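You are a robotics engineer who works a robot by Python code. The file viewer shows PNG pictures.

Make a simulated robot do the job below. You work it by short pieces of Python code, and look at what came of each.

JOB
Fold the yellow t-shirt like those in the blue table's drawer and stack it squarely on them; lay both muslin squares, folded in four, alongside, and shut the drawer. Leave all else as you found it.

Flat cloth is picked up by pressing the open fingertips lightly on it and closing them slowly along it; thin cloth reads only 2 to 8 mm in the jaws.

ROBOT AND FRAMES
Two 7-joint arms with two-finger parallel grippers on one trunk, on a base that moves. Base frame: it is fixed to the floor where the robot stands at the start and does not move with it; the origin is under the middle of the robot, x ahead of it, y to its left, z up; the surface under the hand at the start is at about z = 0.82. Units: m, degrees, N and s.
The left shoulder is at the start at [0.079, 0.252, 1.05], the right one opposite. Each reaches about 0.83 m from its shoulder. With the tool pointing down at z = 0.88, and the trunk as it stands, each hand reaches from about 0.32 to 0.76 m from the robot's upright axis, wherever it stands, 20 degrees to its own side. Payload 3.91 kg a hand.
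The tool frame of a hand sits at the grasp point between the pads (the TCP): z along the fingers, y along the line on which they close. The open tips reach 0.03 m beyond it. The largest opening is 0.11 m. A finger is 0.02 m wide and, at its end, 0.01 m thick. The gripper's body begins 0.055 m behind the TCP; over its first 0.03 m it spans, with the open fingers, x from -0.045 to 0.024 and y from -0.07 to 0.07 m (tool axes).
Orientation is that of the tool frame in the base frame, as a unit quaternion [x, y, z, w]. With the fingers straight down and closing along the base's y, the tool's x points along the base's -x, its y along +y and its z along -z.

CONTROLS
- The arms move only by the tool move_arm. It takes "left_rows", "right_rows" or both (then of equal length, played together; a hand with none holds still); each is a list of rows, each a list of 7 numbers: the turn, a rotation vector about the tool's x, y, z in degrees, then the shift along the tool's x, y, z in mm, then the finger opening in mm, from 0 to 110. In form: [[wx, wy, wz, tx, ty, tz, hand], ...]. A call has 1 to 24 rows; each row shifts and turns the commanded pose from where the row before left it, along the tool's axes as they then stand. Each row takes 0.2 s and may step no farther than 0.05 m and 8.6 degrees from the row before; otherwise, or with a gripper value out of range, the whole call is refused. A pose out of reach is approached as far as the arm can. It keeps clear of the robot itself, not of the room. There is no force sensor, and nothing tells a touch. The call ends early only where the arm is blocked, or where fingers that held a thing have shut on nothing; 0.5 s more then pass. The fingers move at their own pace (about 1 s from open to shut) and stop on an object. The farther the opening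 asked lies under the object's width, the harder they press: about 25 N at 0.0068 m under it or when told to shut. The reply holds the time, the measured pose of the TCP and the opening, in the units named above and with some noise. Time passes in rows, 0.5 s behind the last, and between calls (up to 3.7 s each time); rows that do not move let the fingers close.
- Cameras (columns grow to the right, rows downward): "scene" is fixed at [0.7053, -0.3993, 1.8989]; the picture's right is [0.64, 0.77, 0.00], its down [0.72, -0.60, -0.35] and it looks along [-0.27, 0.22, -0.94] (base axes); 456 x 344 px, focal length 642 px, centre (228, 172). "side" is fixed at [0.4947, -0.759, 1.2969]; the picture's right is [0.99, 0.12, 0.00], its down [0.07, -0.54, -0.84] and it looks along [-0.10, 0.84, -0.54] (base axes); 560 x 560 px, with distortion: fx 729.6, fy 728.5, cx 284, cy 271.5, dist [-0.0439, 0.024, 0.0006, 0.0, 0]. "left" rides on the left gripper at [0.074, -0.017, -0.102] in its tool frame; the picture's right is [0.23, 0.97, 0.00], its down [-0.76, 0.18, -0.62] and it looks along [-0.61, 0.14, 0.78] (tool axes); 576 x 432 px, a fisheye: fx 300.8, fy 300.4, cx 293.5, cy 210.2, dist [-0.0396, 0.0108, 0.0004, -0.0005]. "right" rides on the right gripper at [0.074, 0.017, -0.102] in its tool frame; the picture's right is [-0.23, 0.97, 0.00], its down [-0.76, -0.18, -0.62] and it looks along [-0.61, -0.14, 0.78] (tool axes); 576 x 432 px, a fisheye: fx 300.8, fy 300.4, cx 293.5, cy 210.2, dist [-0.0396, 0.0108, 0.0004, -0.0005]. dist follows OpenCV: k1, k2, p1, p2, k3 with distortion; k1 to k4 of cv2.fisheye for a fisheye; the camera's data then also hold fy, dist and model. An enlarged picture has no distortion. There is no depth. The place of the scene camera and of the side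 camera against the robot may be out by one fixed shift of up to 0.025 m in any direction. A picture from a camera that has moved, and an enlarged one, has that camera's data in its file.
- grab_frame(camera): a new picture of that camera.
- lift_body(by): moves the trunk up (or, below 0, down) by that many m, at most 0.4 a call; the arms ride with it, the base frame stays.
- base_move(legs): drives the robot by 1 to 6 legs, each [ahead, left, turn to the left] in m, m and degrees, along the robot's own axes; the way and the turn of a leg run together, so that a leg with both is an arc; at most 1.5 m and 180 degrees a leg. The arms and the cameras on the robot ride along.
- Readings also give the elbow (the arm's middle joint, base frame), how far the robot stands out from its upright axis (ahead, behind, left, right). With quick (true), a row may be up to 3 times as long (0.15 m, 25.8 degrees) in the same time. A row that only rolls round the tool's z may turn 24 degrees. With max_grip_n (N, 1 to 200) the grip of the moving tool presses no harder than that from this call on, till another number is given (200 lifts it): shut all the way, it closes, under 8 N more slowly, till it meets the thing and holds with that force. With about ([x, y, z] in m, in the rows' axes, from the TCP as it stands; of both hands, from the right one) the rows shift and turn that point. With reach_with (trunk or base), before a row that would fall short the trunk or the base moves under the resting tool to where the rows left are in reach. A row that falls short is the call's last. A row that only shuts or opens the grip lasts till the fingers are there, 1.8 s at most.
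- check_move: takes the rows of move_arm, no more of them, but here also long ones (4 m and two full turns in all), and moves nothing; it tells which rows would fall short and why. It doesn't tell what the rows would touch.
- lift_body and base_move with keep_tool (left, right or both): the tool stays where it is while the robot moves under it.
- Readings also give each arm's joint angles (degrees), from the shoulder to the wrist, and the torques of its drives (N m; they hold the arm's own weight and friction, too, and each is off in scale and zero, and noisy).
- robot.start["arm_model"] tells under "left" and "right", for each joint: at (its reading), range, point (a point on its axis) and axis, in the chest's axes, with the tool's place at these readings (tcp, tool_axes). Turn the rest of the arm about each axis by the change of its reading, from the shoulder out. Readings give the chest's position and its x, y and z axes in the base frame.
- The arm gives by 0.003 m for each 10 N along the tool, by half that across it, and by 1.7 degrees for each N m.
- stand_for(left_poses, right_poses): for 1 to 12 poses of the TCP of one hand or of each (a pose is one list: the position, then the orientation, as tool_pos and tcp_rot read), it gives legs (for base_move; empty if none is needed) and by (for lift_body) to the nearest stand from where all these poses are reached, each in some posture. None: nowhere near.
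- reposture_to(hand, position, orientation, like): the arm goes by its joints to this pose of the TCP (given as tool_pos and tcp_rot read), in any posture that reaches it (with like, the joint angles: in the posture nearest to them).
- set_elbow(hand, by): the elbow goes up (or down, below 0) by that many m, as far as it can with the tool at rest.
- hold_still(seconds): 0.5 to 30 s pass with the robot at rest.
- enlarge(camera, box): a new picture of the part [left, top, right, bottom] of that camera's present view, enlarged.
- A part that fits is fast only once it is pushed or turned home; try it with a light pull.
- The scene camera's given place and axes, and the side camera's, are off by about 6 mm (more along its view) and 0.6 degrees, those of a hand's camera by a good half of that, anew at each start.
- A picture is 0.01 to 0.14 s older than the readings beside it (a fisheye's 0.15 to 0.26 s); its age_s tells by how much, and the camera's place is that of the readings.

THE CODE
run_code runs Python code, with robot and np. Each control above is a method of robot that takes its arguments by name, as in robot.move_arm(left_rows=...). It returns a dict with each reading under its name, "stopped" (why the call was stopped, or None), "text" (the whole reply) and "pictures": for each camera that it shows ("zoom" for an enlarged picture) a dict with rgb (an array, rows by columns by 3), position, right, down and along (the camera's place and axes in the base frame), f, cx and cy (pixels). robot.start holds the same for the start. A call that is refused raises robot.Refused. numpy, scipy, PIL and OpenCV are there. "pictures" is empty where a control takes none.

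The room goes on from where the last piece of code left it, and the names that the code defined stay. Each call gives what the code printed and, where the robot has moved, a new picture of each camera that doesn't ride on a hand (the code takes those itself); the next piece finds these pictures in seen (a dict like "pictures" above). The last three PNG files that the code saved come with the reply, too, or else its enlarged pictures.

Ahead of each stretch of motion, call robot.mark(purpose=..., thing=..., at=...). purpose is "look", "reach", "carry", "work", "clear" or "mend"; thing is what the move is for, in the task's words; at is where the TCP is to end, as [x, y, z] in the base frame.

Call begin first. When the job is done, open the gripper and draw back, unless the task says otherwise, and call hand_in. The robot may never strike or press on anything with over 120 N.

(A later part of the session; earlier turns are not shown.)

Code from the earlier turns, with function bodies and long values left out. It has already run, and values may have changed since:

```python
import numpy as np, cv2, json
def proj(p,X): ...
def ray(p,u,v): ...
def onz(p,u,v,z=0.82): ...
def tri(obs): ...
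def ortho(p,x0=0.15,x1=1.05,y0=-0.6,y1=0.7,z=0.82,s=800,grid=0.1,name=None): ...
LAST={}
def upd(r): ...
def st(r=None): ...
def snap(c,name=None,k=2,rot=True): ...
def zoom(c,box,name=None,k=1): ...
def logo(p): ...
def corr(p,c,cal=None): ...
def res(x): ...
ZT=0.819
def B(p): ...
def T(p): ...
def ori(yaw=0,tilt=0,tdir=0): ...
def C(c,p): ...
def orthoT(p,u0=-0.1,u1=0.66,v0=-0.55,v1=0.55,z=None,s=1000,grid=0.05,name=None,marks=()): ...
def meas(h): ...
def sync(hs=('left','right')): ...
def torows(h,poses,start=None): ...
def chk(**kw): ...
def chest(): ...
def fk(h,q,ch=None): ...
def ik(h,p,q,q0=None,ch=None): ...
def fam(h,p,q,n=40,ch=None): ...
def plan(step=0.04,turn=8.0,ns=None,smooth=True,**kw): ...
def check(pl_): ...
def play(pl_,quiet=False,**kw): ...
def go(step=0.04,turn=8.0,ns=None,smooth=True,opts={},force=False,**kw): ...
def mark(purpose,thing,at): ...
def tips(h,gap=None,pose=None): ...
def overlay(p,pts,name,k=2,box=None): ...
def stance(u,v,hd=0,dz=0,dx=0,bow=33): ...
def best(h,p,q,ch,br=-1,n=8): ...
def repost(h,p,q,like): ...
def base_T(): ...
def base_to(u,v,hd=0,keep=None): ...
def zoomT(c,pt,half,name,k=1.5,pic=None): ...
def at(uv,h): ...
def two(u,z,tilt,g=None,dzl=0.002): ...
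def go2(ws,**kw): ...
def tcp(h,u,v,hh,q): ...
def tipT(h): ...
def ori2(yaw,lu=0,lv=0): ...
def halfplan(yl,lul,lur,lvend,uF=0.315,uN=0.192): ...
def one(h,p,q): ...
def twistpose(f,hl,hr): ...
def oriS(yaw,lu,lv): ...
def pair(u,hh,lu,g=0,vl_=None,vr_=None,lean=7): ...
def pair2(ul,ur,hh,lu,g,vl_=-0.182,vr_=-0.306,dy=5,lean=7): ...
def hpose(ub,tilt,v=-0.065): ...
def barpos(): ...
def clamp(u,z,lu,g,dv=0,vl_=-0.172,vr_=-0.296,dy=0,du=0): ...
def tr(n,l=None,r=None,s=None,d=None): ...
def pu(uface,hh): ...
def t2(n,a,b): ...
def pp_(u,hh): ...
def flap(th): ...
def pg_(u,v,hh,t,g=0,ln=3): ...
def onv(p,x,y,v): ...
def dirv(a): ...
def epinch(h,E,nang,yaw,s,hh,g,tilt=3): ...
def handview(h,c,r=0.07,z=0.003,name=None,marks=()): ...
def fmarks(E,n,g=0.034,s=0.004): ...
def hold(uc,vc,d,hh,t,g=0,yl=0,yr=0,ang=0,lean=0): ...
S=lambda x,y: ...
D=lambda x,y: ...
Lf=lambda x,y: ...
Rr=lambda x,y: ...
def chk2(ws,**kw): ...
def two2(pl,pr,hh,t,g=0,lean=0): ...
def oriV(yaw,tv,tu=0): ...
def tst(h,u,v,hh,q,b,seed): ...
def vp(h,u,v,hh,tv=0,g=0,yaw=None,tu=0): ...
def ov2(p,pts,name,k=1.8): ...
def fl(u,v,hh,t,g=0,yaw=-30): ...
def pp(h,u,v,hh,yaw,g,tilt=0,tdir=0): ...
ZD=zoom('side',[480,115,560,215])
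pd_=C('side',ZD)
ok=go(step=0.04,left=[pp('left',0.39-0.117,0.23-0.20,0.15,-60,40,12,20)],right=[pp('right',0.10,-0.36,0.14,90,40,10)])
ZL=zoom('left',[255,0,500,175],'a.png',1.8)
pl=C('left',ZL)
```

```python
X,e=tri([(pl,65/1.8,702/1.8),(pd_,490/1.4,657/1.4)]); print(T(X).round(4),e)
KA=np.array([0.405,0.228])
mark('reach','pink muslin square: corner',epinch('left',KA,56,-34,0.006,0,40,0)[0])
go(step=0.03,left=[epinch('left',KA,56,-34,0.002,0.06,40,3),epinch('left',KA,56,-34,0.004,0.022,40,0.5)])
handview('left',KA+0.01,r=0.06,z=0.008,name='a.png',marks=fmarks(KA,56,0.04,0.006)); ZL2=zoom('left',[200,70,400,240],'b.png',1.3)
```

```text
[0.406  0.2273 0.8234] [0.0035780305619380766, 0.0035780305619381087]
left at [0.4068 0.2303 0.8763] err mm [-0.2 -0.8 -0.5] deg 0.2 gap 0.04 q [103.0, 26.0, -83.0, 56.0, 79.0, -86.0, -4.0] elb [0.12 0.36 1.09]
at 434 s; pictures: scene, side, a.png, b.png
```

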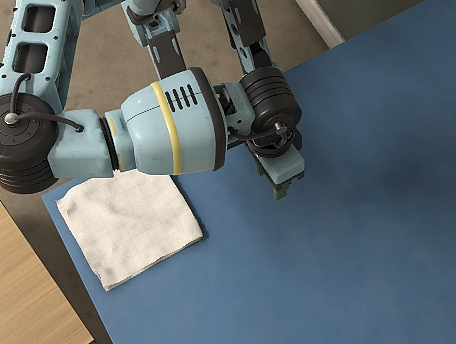

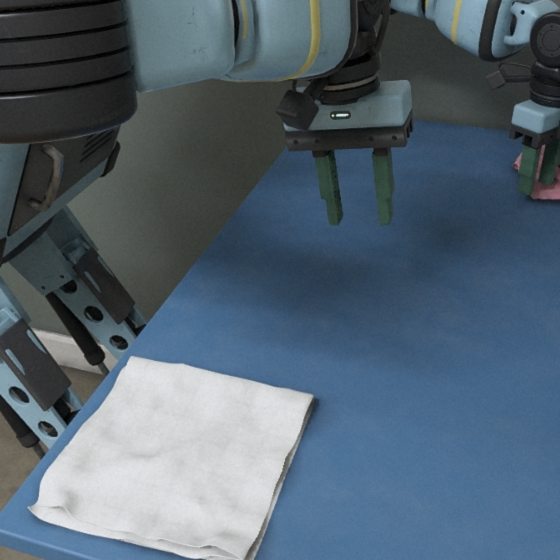

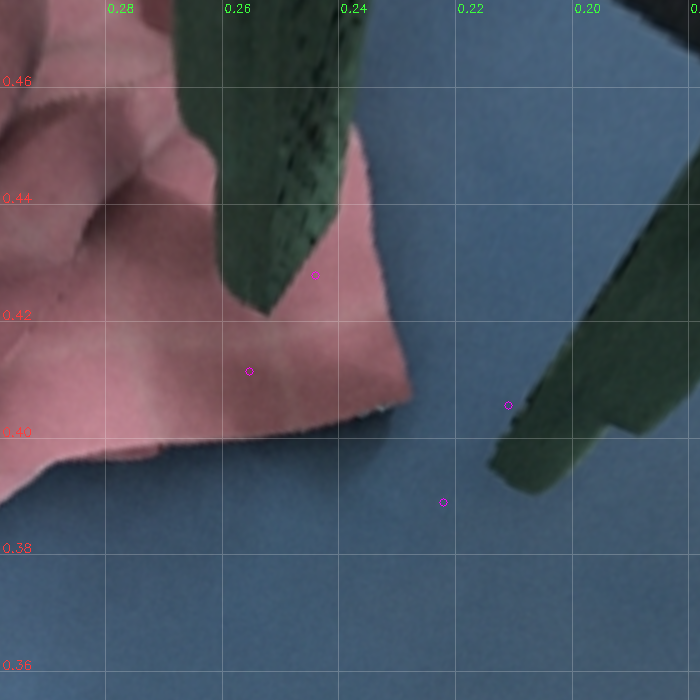

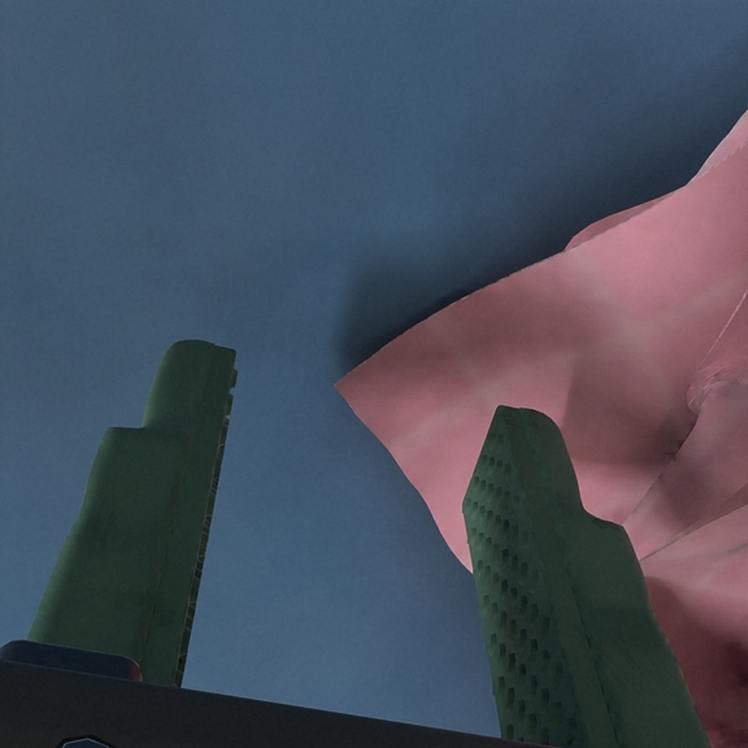

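```python
KA=np.array([0.4065,0.2275])
go(step=0.012,left=[epinch('left',KA,54,-36,0.006,-0.0015,40,0.4)])
mark('work','pink muslin square: pinch the corner',epinch('left',KA,54,-36,0.026,0,0,0)[0])
go(step=0.006,ns=[5],smooth=False,left=[epinch('left',KA,54,-36,0.017,-0.0015,18,0.4)])
zoom('left',[220,90,380,230],'b.png',1.3); zoom('side',[500,150,560,215],'a.png',1.3)
```

```text
left at [0.4099 0.2313 0.8562] err mm [ 0.  -0.8  2.9] deg 0.3 gap 0.04 q [102.0, 24.0, -83.0, 53.0, 79.0, -84.0, -8.0] elb [0.13 0.35 1.08]
left at [0.4164 0.2395 0.8564] err mm [-0.  -1.6  3.1] deg 0.4 gap 0.0187 q [102.0, 24.0, -82.0, 50.0, 79.0, -83.0, -10.0] elb [0.13 0.34 1.08]
at 436 s; pictures: scene, side, b.png, a.png
```

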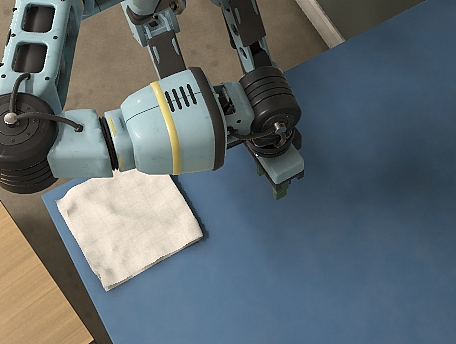

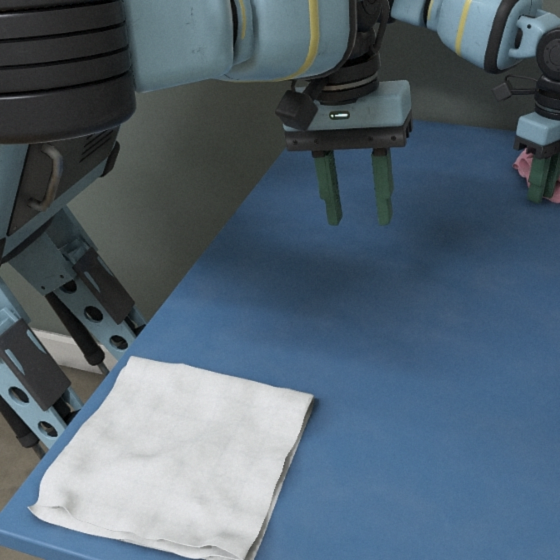

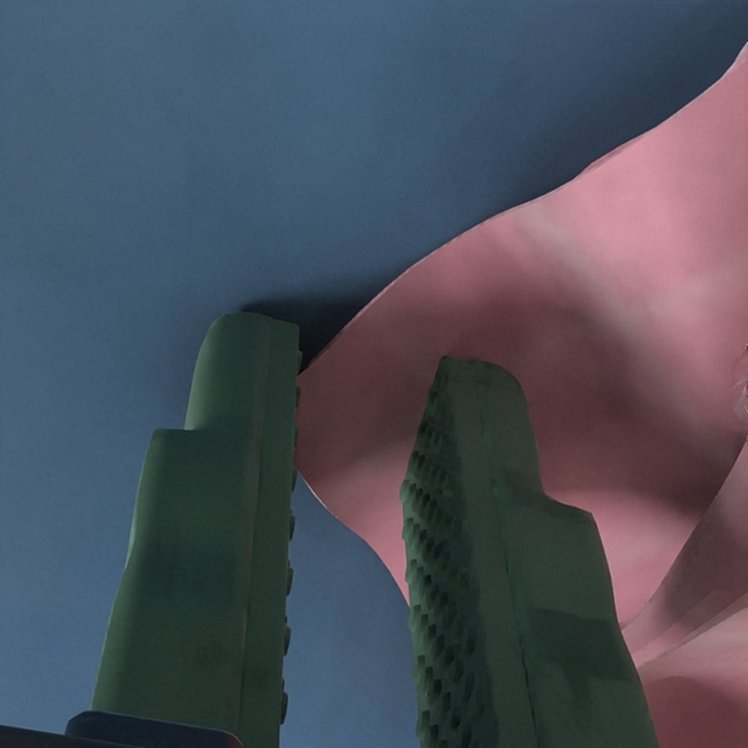

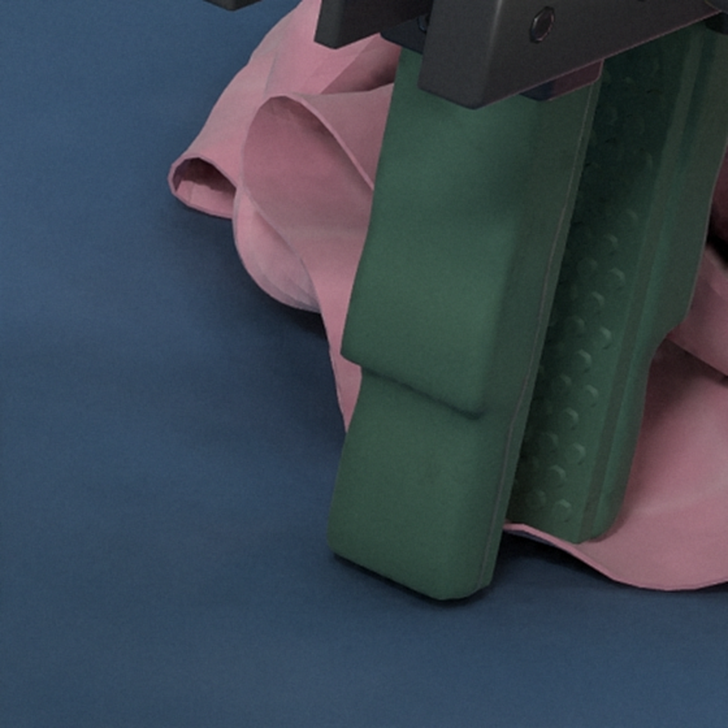

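```python
go(step=0.006,ns=[4,1],smooth=False,left=[epinch('left',KA,54,-36,0.026,-0.0008,0,0.4),(None,None,0)])
print(LAST['left_finger_gap'])
ws=[pp('left',0.415,0.24,0.05,-38,0,4,30),pp('left',0.39,0.21,0.2,-48,0,14,10),pp('left',0.35,0.13,0.36,-62,0,28,-10),pp('left',0.33,0.07,0.45,-70,0,36,-20)]
pl_=plan(step=[0.02,0.04,0.04,0.035],left=ws); print(check(pl_))
for w in ws[1:]:
    x,e=ik('left',B(w[0]),w[1],LAST['left_joint angles'],stance(*base_T(),dz=0.10,dx=-0.02,bow=25.5)); print(e,x.round(0),T(fk('left',x,stance(*base_T(),dz=0.10,dx=-0.02,bow=25.5))[2][3]).round(2))
```

```text
left at [0.4225 0.2469 0.8567] err mm [ 0.8 -1.5  2.7] deg 0.5 gap 0.0018 q [102.0, 23.0, -82.0, 47.0, 79.0, -83.0, -13.0] elb [0.13 0.34 1.09]
0.0018
every row is in reach
0.0018249633956038682 [117.  33. -78.  80.  78. -95.  -3.] [0.11 0.4  1.17]
0.001827554463885289 [130.  30. -70.  90.  81. -99.  -4.] [0.11 0.38 1.24]
0.0014993766107388158 [137.  24. -66.  86.  83. -98.  -7.] [0.11 0.35 1.28]
at 437 s; pictures: scene, side
```

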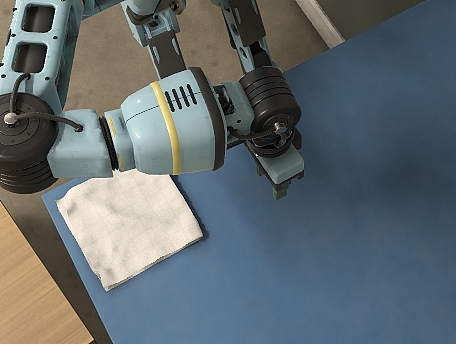

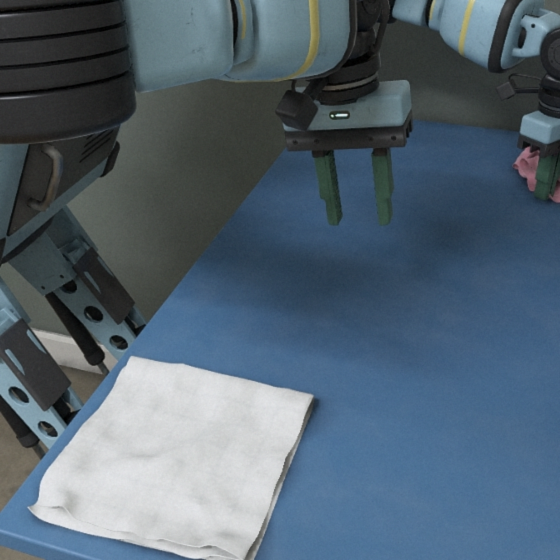

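```python
mark('carry','pink muslin square: lift by its corner to hang it out',ws[-1][0])
play(pl_)
snap('left','a.png',1.4); snap('right','b.png',1.4); zoom('side',[330,0,560,320],'c.png',1.6)
```

```text
left at [0.3134 0.0753 1.2999] err mm [-0.  -0.7  0.8] deg 0.2 gap 0.0018 q [137.0, 24.0, -66.0, 87.0, 83.0, -97.0, -7.0] elb [0.11 0.35 1.28]
at 442 s; pictures: scene, side, a.png, b.png, c.png
```

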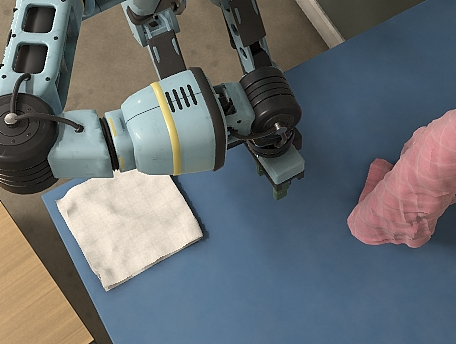

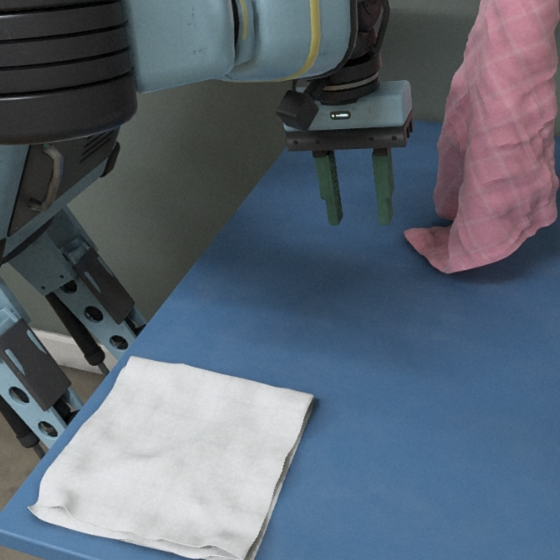

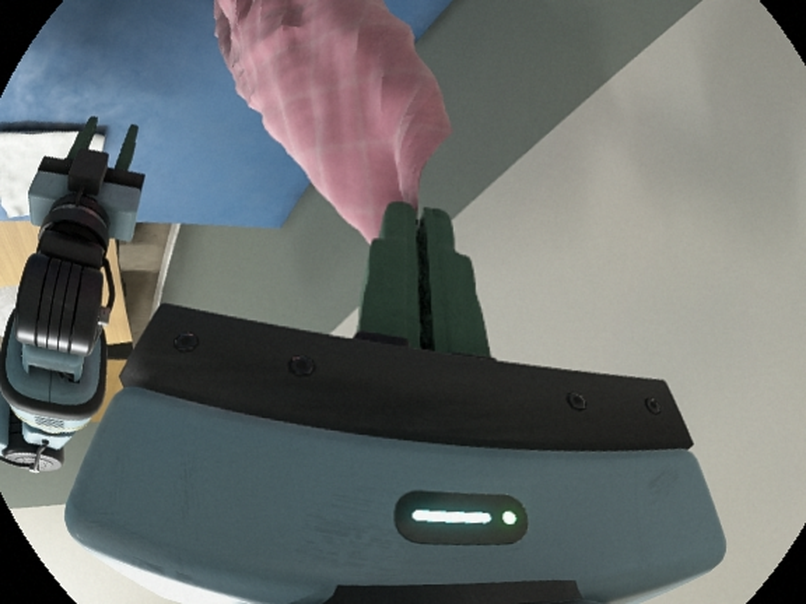

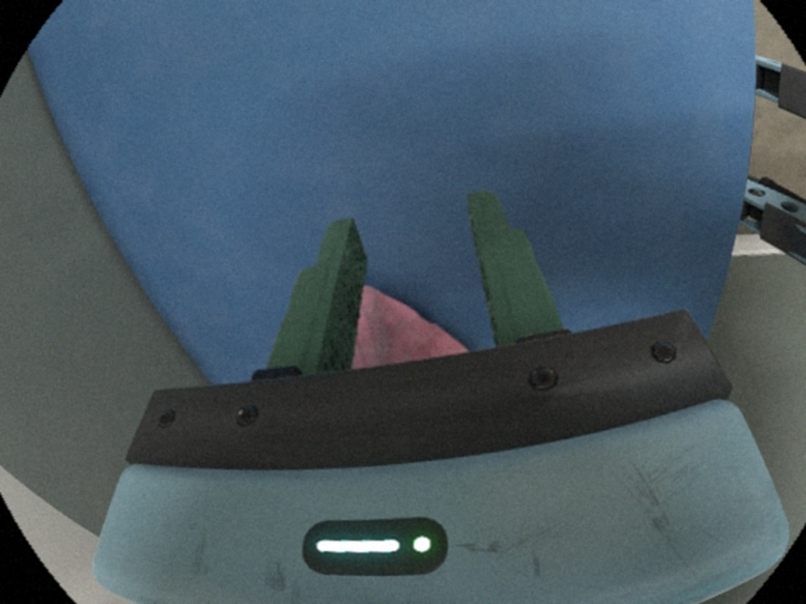

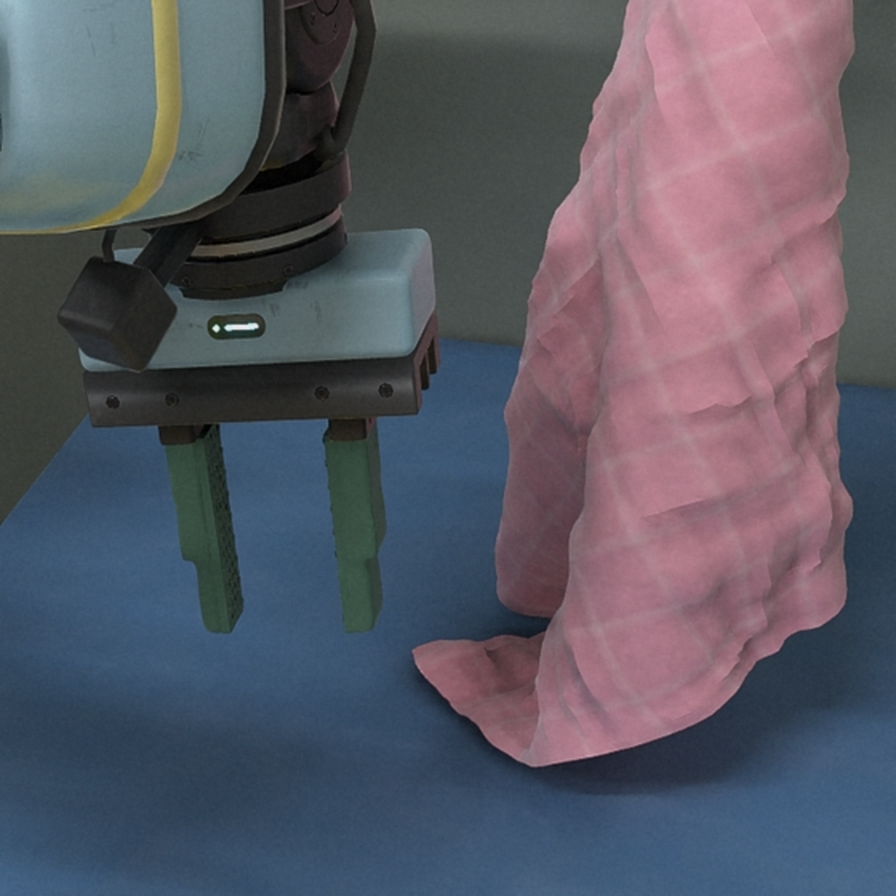

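```python
ZS=zoom('scene',[335,100,456,260],'a.png',2.2); ZD=zoom('side',[395,130,560,290],'b.png',1.8); ZL=zoom('left',[120,0,340,160],'c.png',1.5)
```

```text
at 445 s; pictures: a.png, b.png, c.png
```

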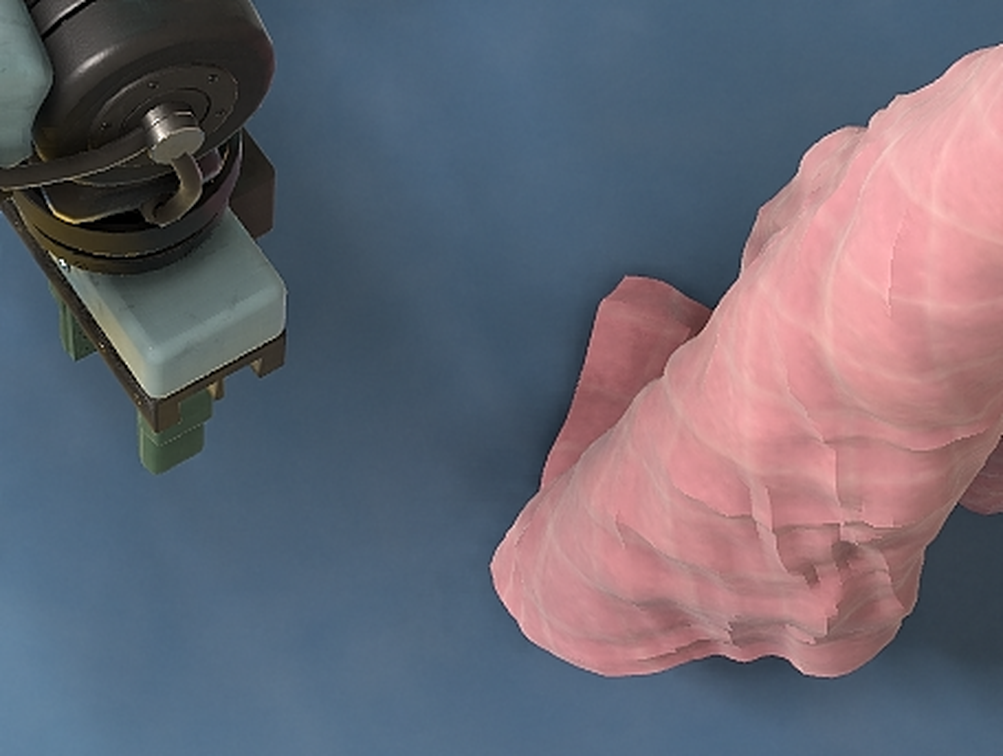

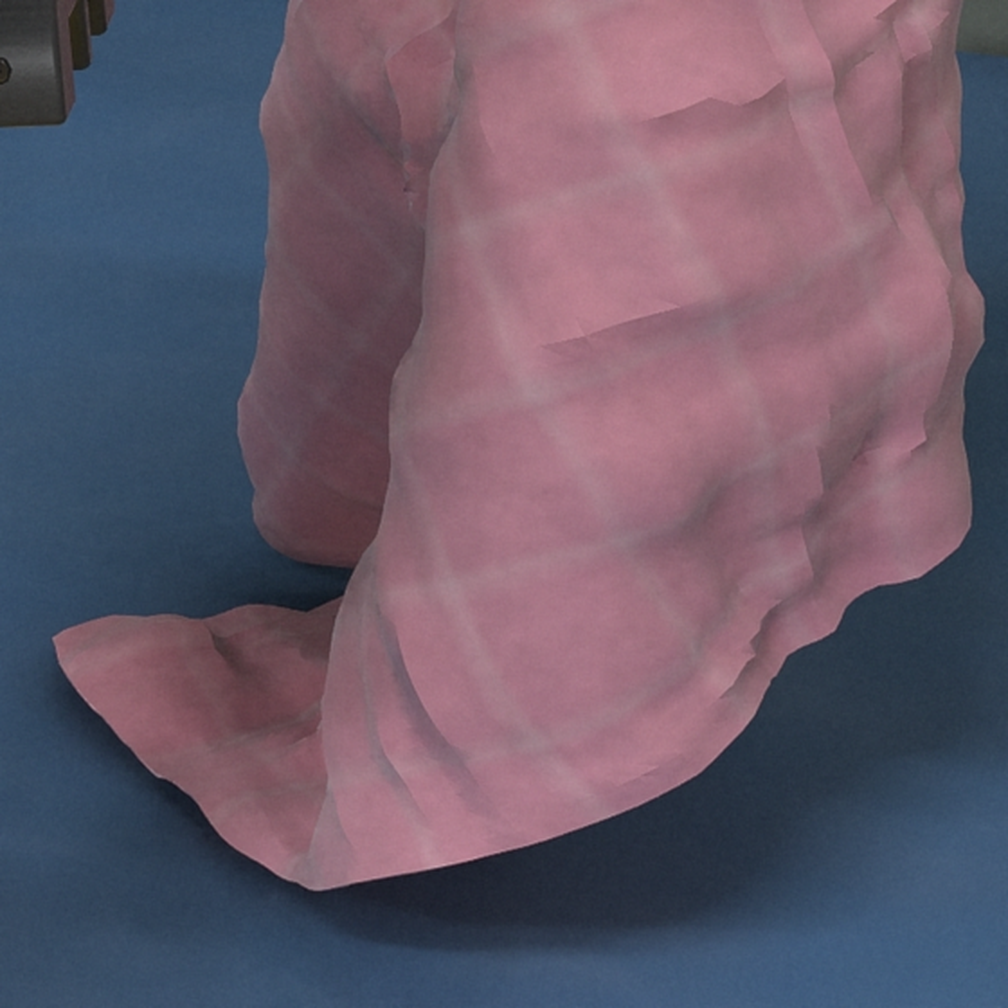

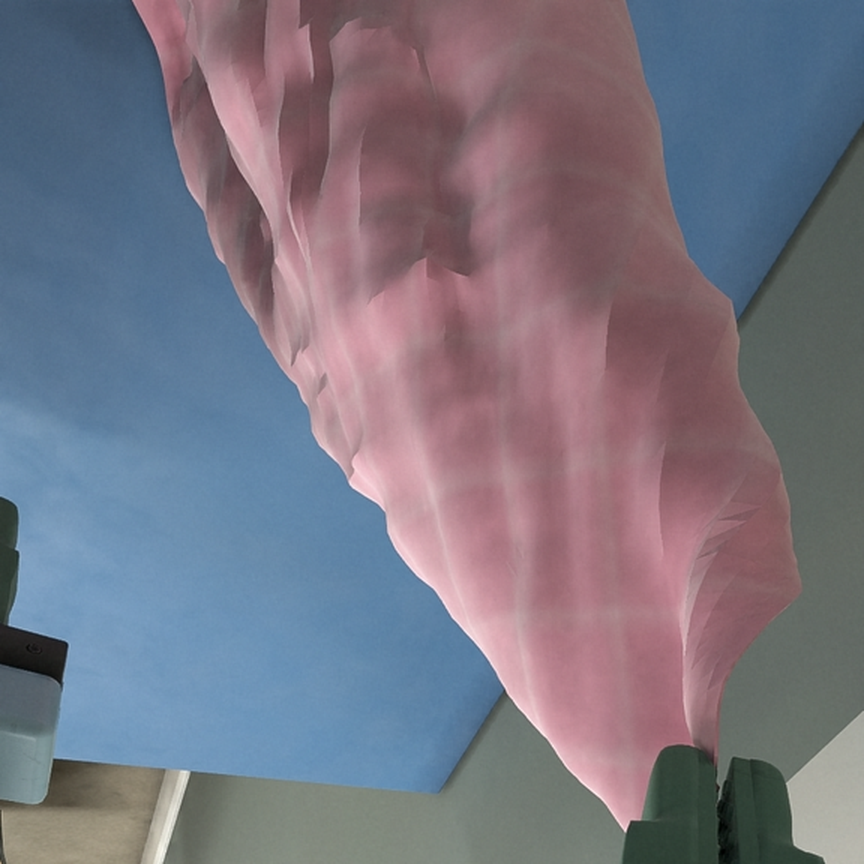

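```python
ws=[pp('left',0.36,0.04,0.50,-120,0,32,-15),pp('left',0.37,0.02,0.48,-178,0,28,-15)]
pl_=plan(step=0.03,turn=7,left=ws); t=check(pl_); print(t)
if 'every row' in t:
    mark('work','pink muslin square: turn it to bring a second corner round',ws[-1][0])
    play(pl_); upd(robot.hold_still(seconds=0.5))
    ZS=zoom('scene',[300,130,456,330],'a.png',2.2); ZD=zoom('side',[380,100,560,330],'b.png',1.8); snap('right','c.png',1.4)
```

```text
every row is in reach
left at [0.3579 0.0234 1.3308] err mm [ 1.5 -0.2 -0.5] deg 0.2 gap 0.0018 q [144.0, 6.0, -71.0, 53.0, 84.0, -101.0, -129.0] elb [0.11 0.24 1.32]
at 450 s; pictures: scene, side, a.png, b.png, c.png
```

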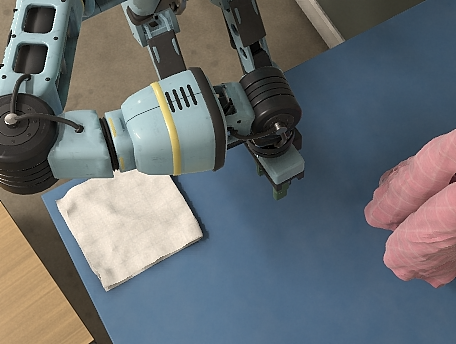

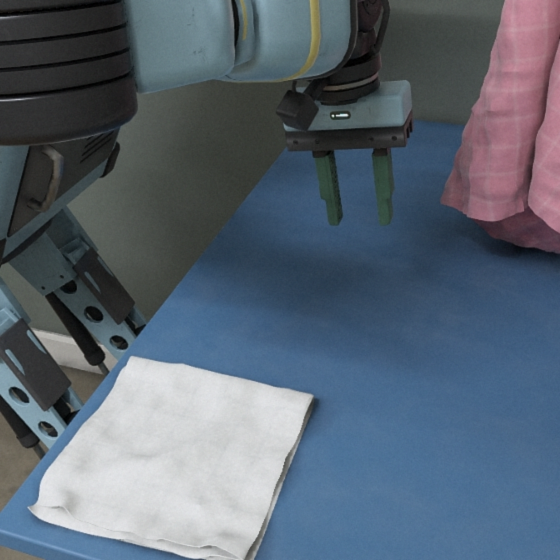

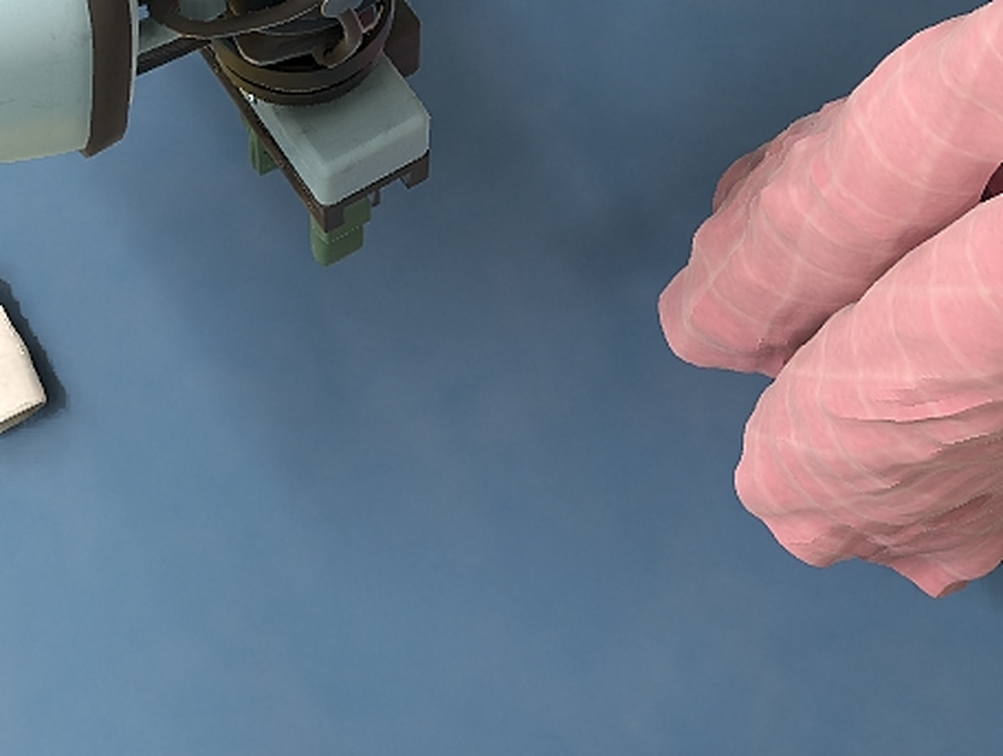

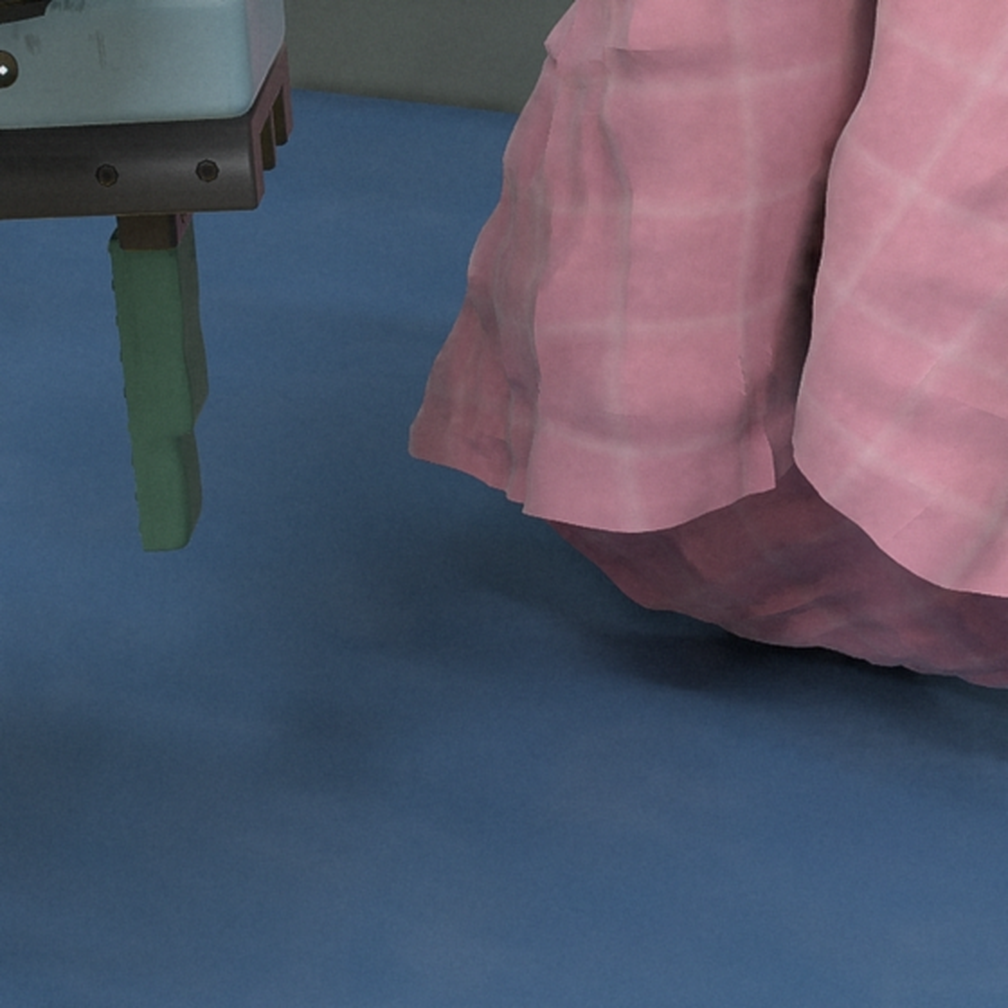

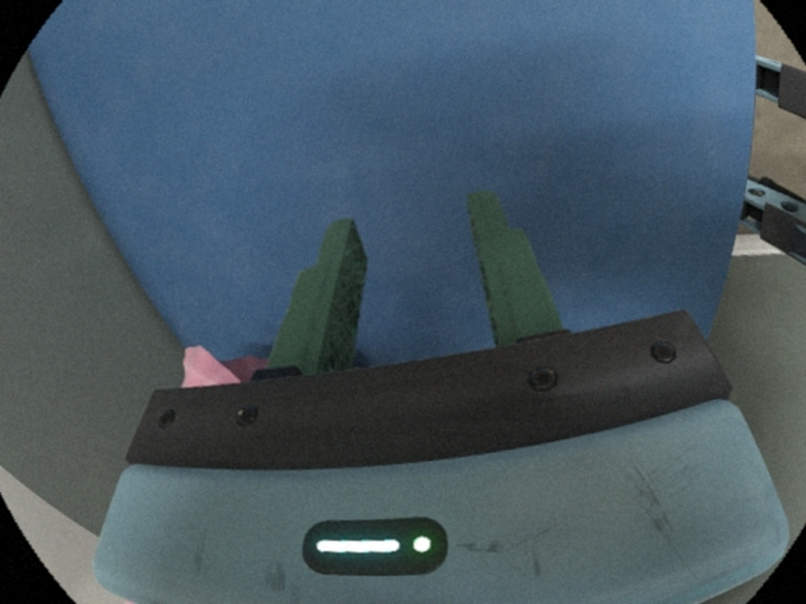

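```python
psn,pd_=C('scene',ZS),C('side',ZD)
for nm,o in dict(B=[(psn,778/2.2,377/2.2),(pd_,775/1.8,487/1.8)],hem=[(psn,660/2.2,315/2.2),(pd_,525/1.8,514/1.8)],Dlobe=[(psn,737/2.2,490/2.2),(pd_,795/1.8,455/1.8)]).items():
    X,e=tri(o); print(nm,T(X).round(3),round(T(X)[2]-ZT,3),np.round(e,4))
print(tipT('left'))
zoom('scene',[365,200,425,260],'a.png',2); zoom('side',[500,170,560,240],'b.png',1.5); snap('left','c.png',1.4)
```

```text
B [ 0.38  -0.016  0.923] 0.104 [0.001 0.001]
hem [ 0.325 -0.041  0.917] 0.098 [0.0051 0.0051]
Dlobe [ 0.396 -0.067  0.955] 0.136 [0.0158 0.0158]
[0.37016244 0.01947183 0.48081719]
at 450 s; pictures: a.png, b.png, c.png
```

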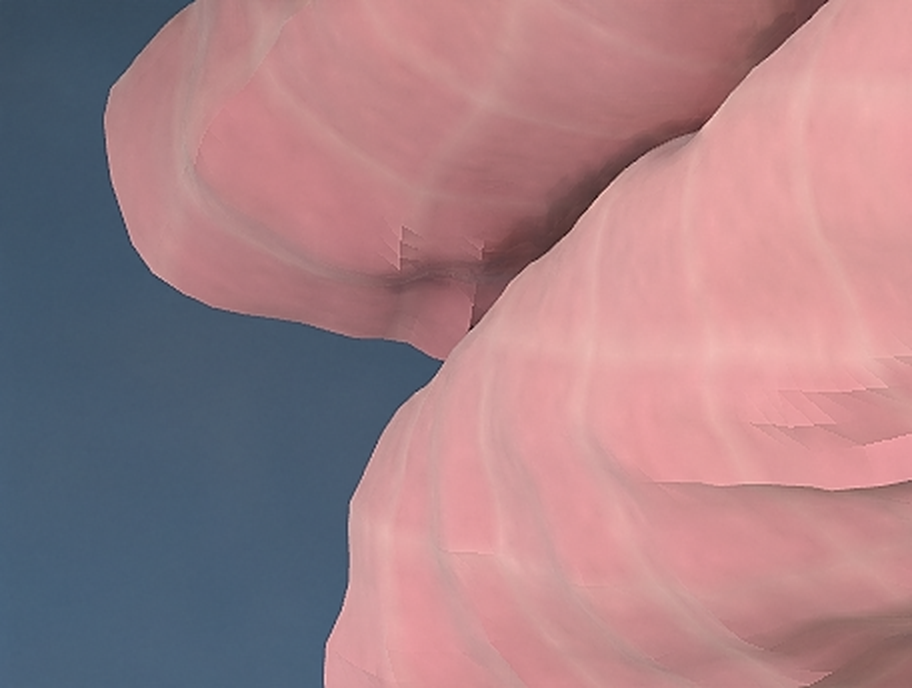

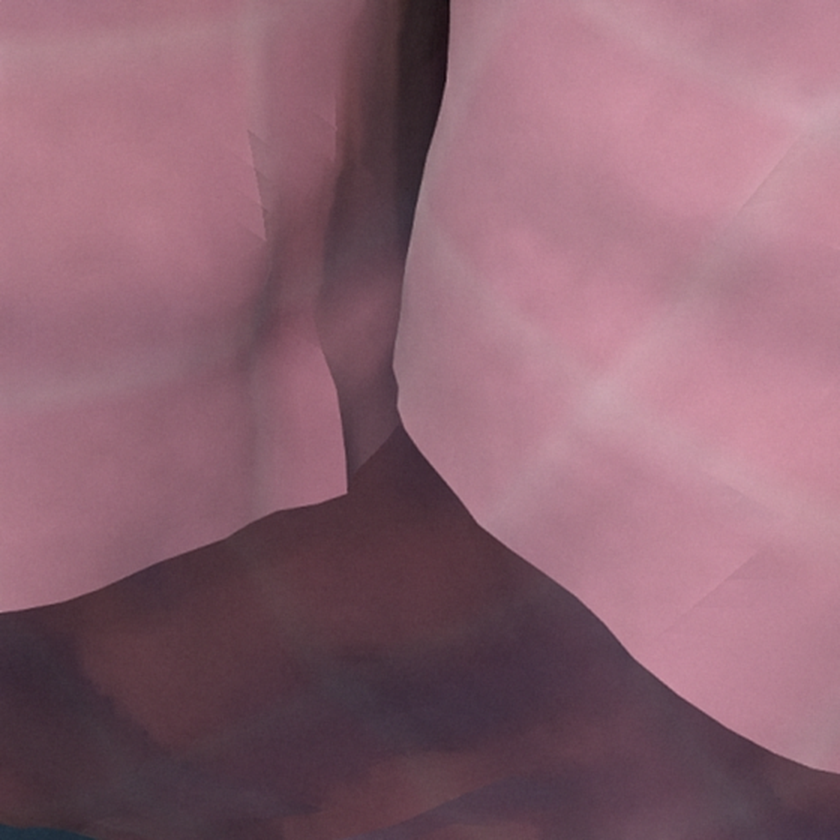

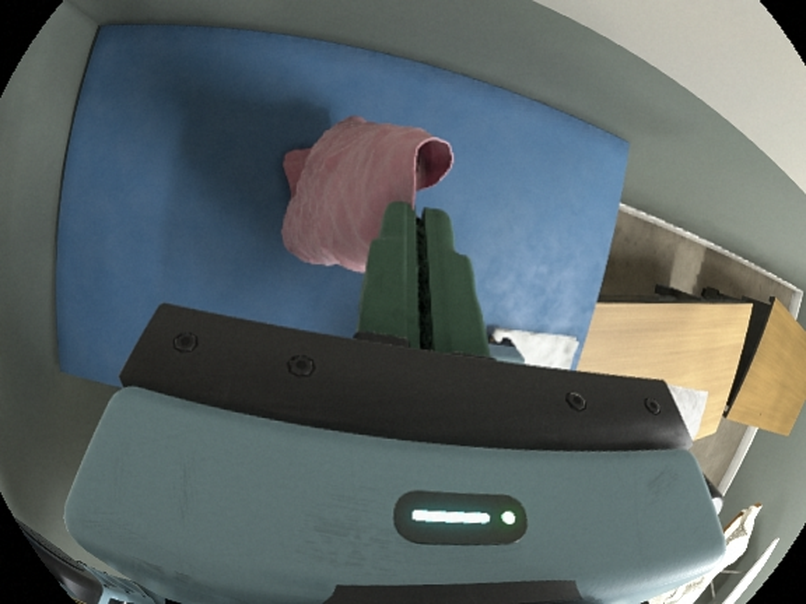

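```python
ws=[pp('left',0.32,-0.06,0.45,-178,0,28,-20),pp('left',0.315,-0.04,0.38,-178,0,22,-20),pp('left',0.32,0.06,0.30,-178,0,15,-30),pp('left',0.33,0.16,0.19,-178,0,10,-45),pp('left',0.33,0.225,0.09,-178,0,8,-60)]
wr=[pp('right',0.17,-0.29,0.16,90,40,10)]*5
pl_=plan(step=0.035,turn=7,left=ws,right=wr); t=check(pl_); print(t)
ch=stance(*base_T(),dz=0.10,dx=-0.02,bow=25.5); x=LAST['left_joint angles']
for w in ws:
    x,e=ik('left',B(w[0]),w[1],x,ch); print(round(e,2),x.round(0),T(fk('left',x,ch)[2][3]).round(2))
if 'every row' in t:
    mark('work','pink muslin square: lay it out with the open side up',ws[-1][0])
    play(pl_)
    orthoT(C('scene',snap('scene')),0.1,0.55,-0.3,0.3,s=1700,z=ZT+0.015,name='a.png'); ZD=zoom('side',[330,130,560,370],'b.png',1.8); snap('left','c.png',1.4)
```

```text
every row is in reach
0.0 [ 143.    1.  -72.   62.   87.  -99. -115.] [0.11 0.22 1.32]
0.0 [ 137.    6.  -74.   72.   88.  -99. -111.] [0.12 0.25 1.28]
0.0 [ 128.   22.  -75.   85.   91.  -98. -114.] [0.13 0.34 1.23]
0.0 [ 117.   36.  -78.   90.   90.  -93. -124.] [0.1  0.41 1.16]
0.0 [ 108.   44.  -82.   89.   86.  -85. -133.] [0.08 0.45 1.12]
left at [0.3279 0.2283 0.9447] err mm [-0.1 -0.3  0.2] deg 0.4 gap 0.0018 q [107.0, 44.0, -81.0, 90.0, 86.0, -85.0, -133.0] elb [0.08 0.45 1.12]
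right at [ 0.1647 -0.2902  1.0118] err mm [-0.1 -0.2  0.6] deg 0.2 gap 0.04 q [131.0, 66.0, -98.0, 132.0, 90.0, -86.0, -24.0] elb [-0.02 -0.56  1.19]
at 455 s; pictures: scene, side, a.png, b.png, c.png
```

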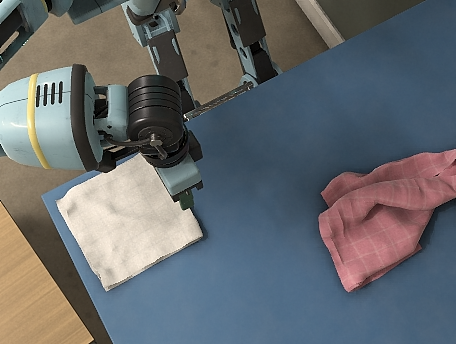

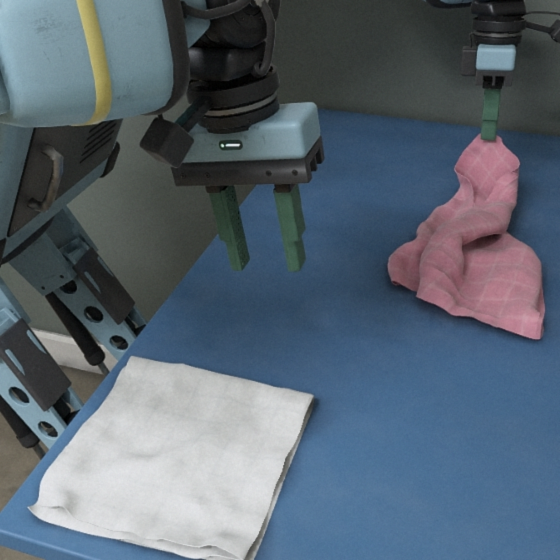

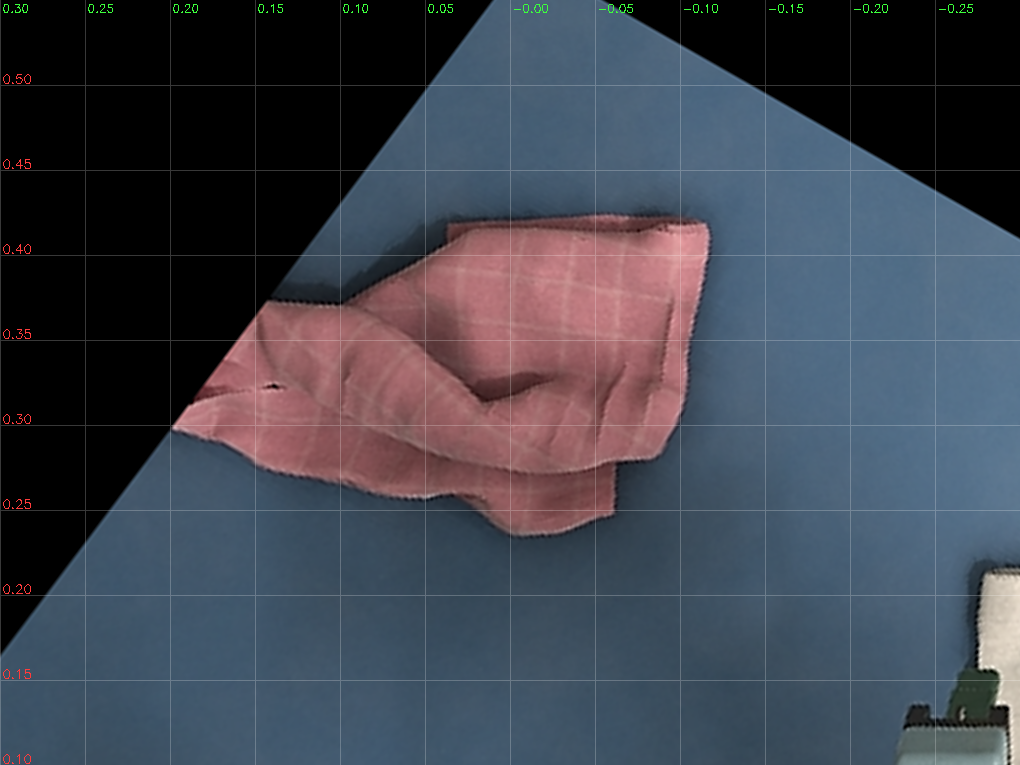

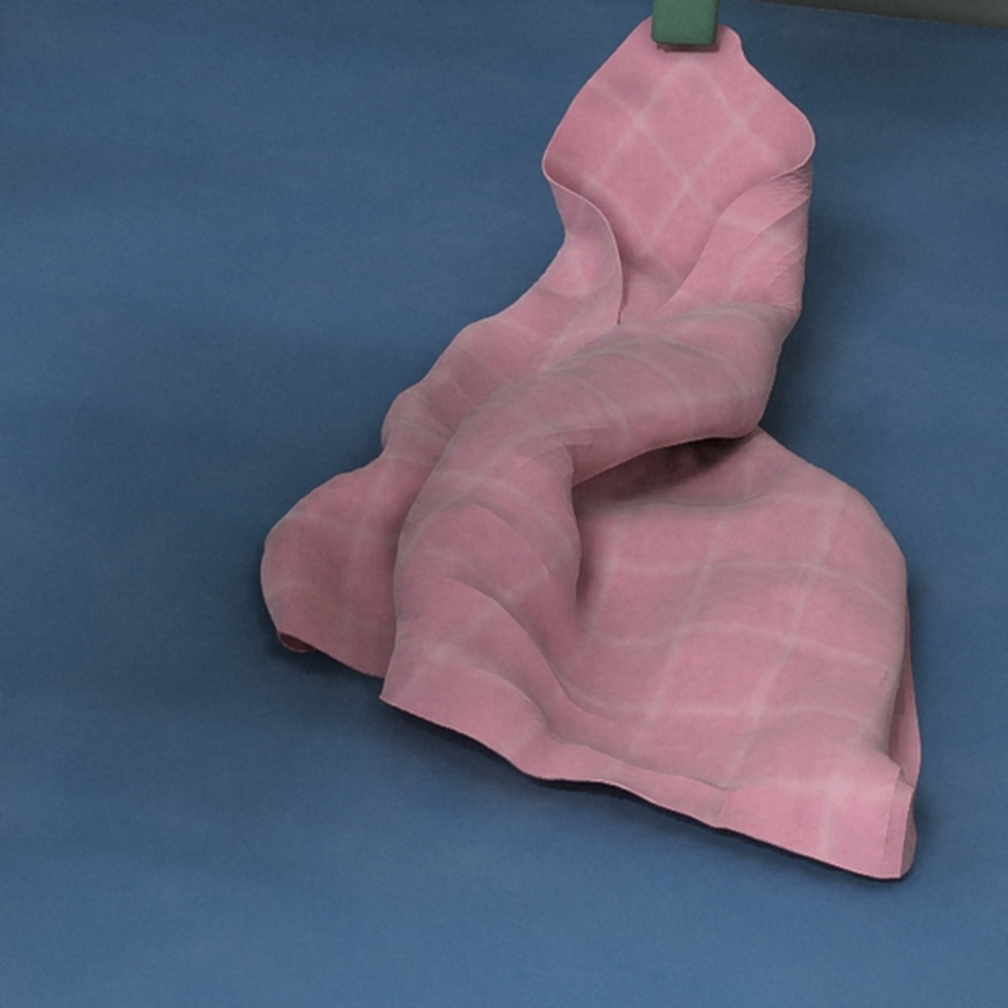

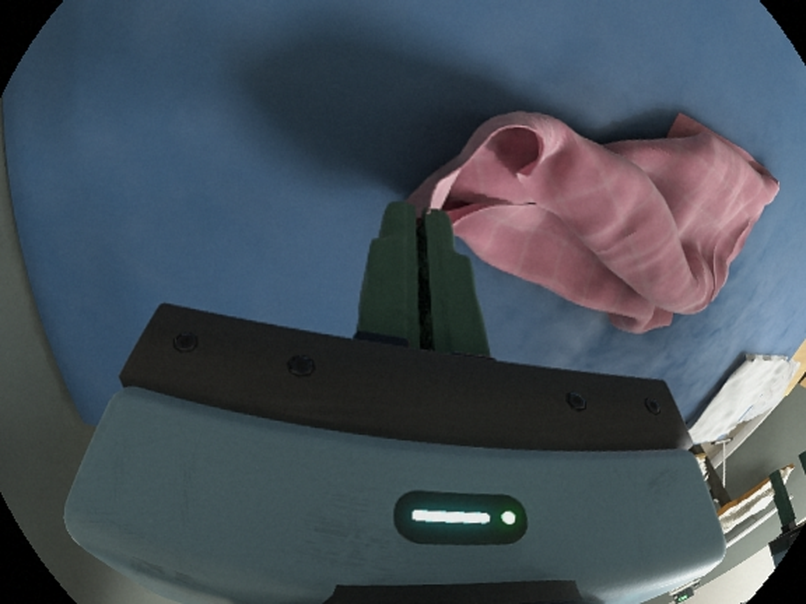

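```python
zoom('side',[385,250,470,325],'a.png',1.7); zoom('scene',[310,165,390,245],'b.png',2.2); zoom('left',[320,60,560,250],'c.png',1.7); st()
```

```text
t 454.9 stopped None base [0.0571, 0.1044, -10.1] chest [0.0981, 0.0936, 1.1611] trunk [-0.415, 0.099]
  left [0.6593, 0.2419, 0.9447] [0.995, -0.068, 0.029, 0.064] gap 0.0018 q [106.7, 44.2, -80.9, 89.9, 85.9, -85.4, -132.8] elbow [0.45, 0.5011, 1.119]
  right [0.4069, -0.2395, 1.0118] [-0.64, 0.763, -0.067, 0.057] gap 0.04 q [130.7, 65.7, -97.9, 132.2, 89.6, -86.2, -23.6] elbow [0.1779, -0.4721, 1.192]
at 455 s; pictures: a.png, b.png, c.png
```

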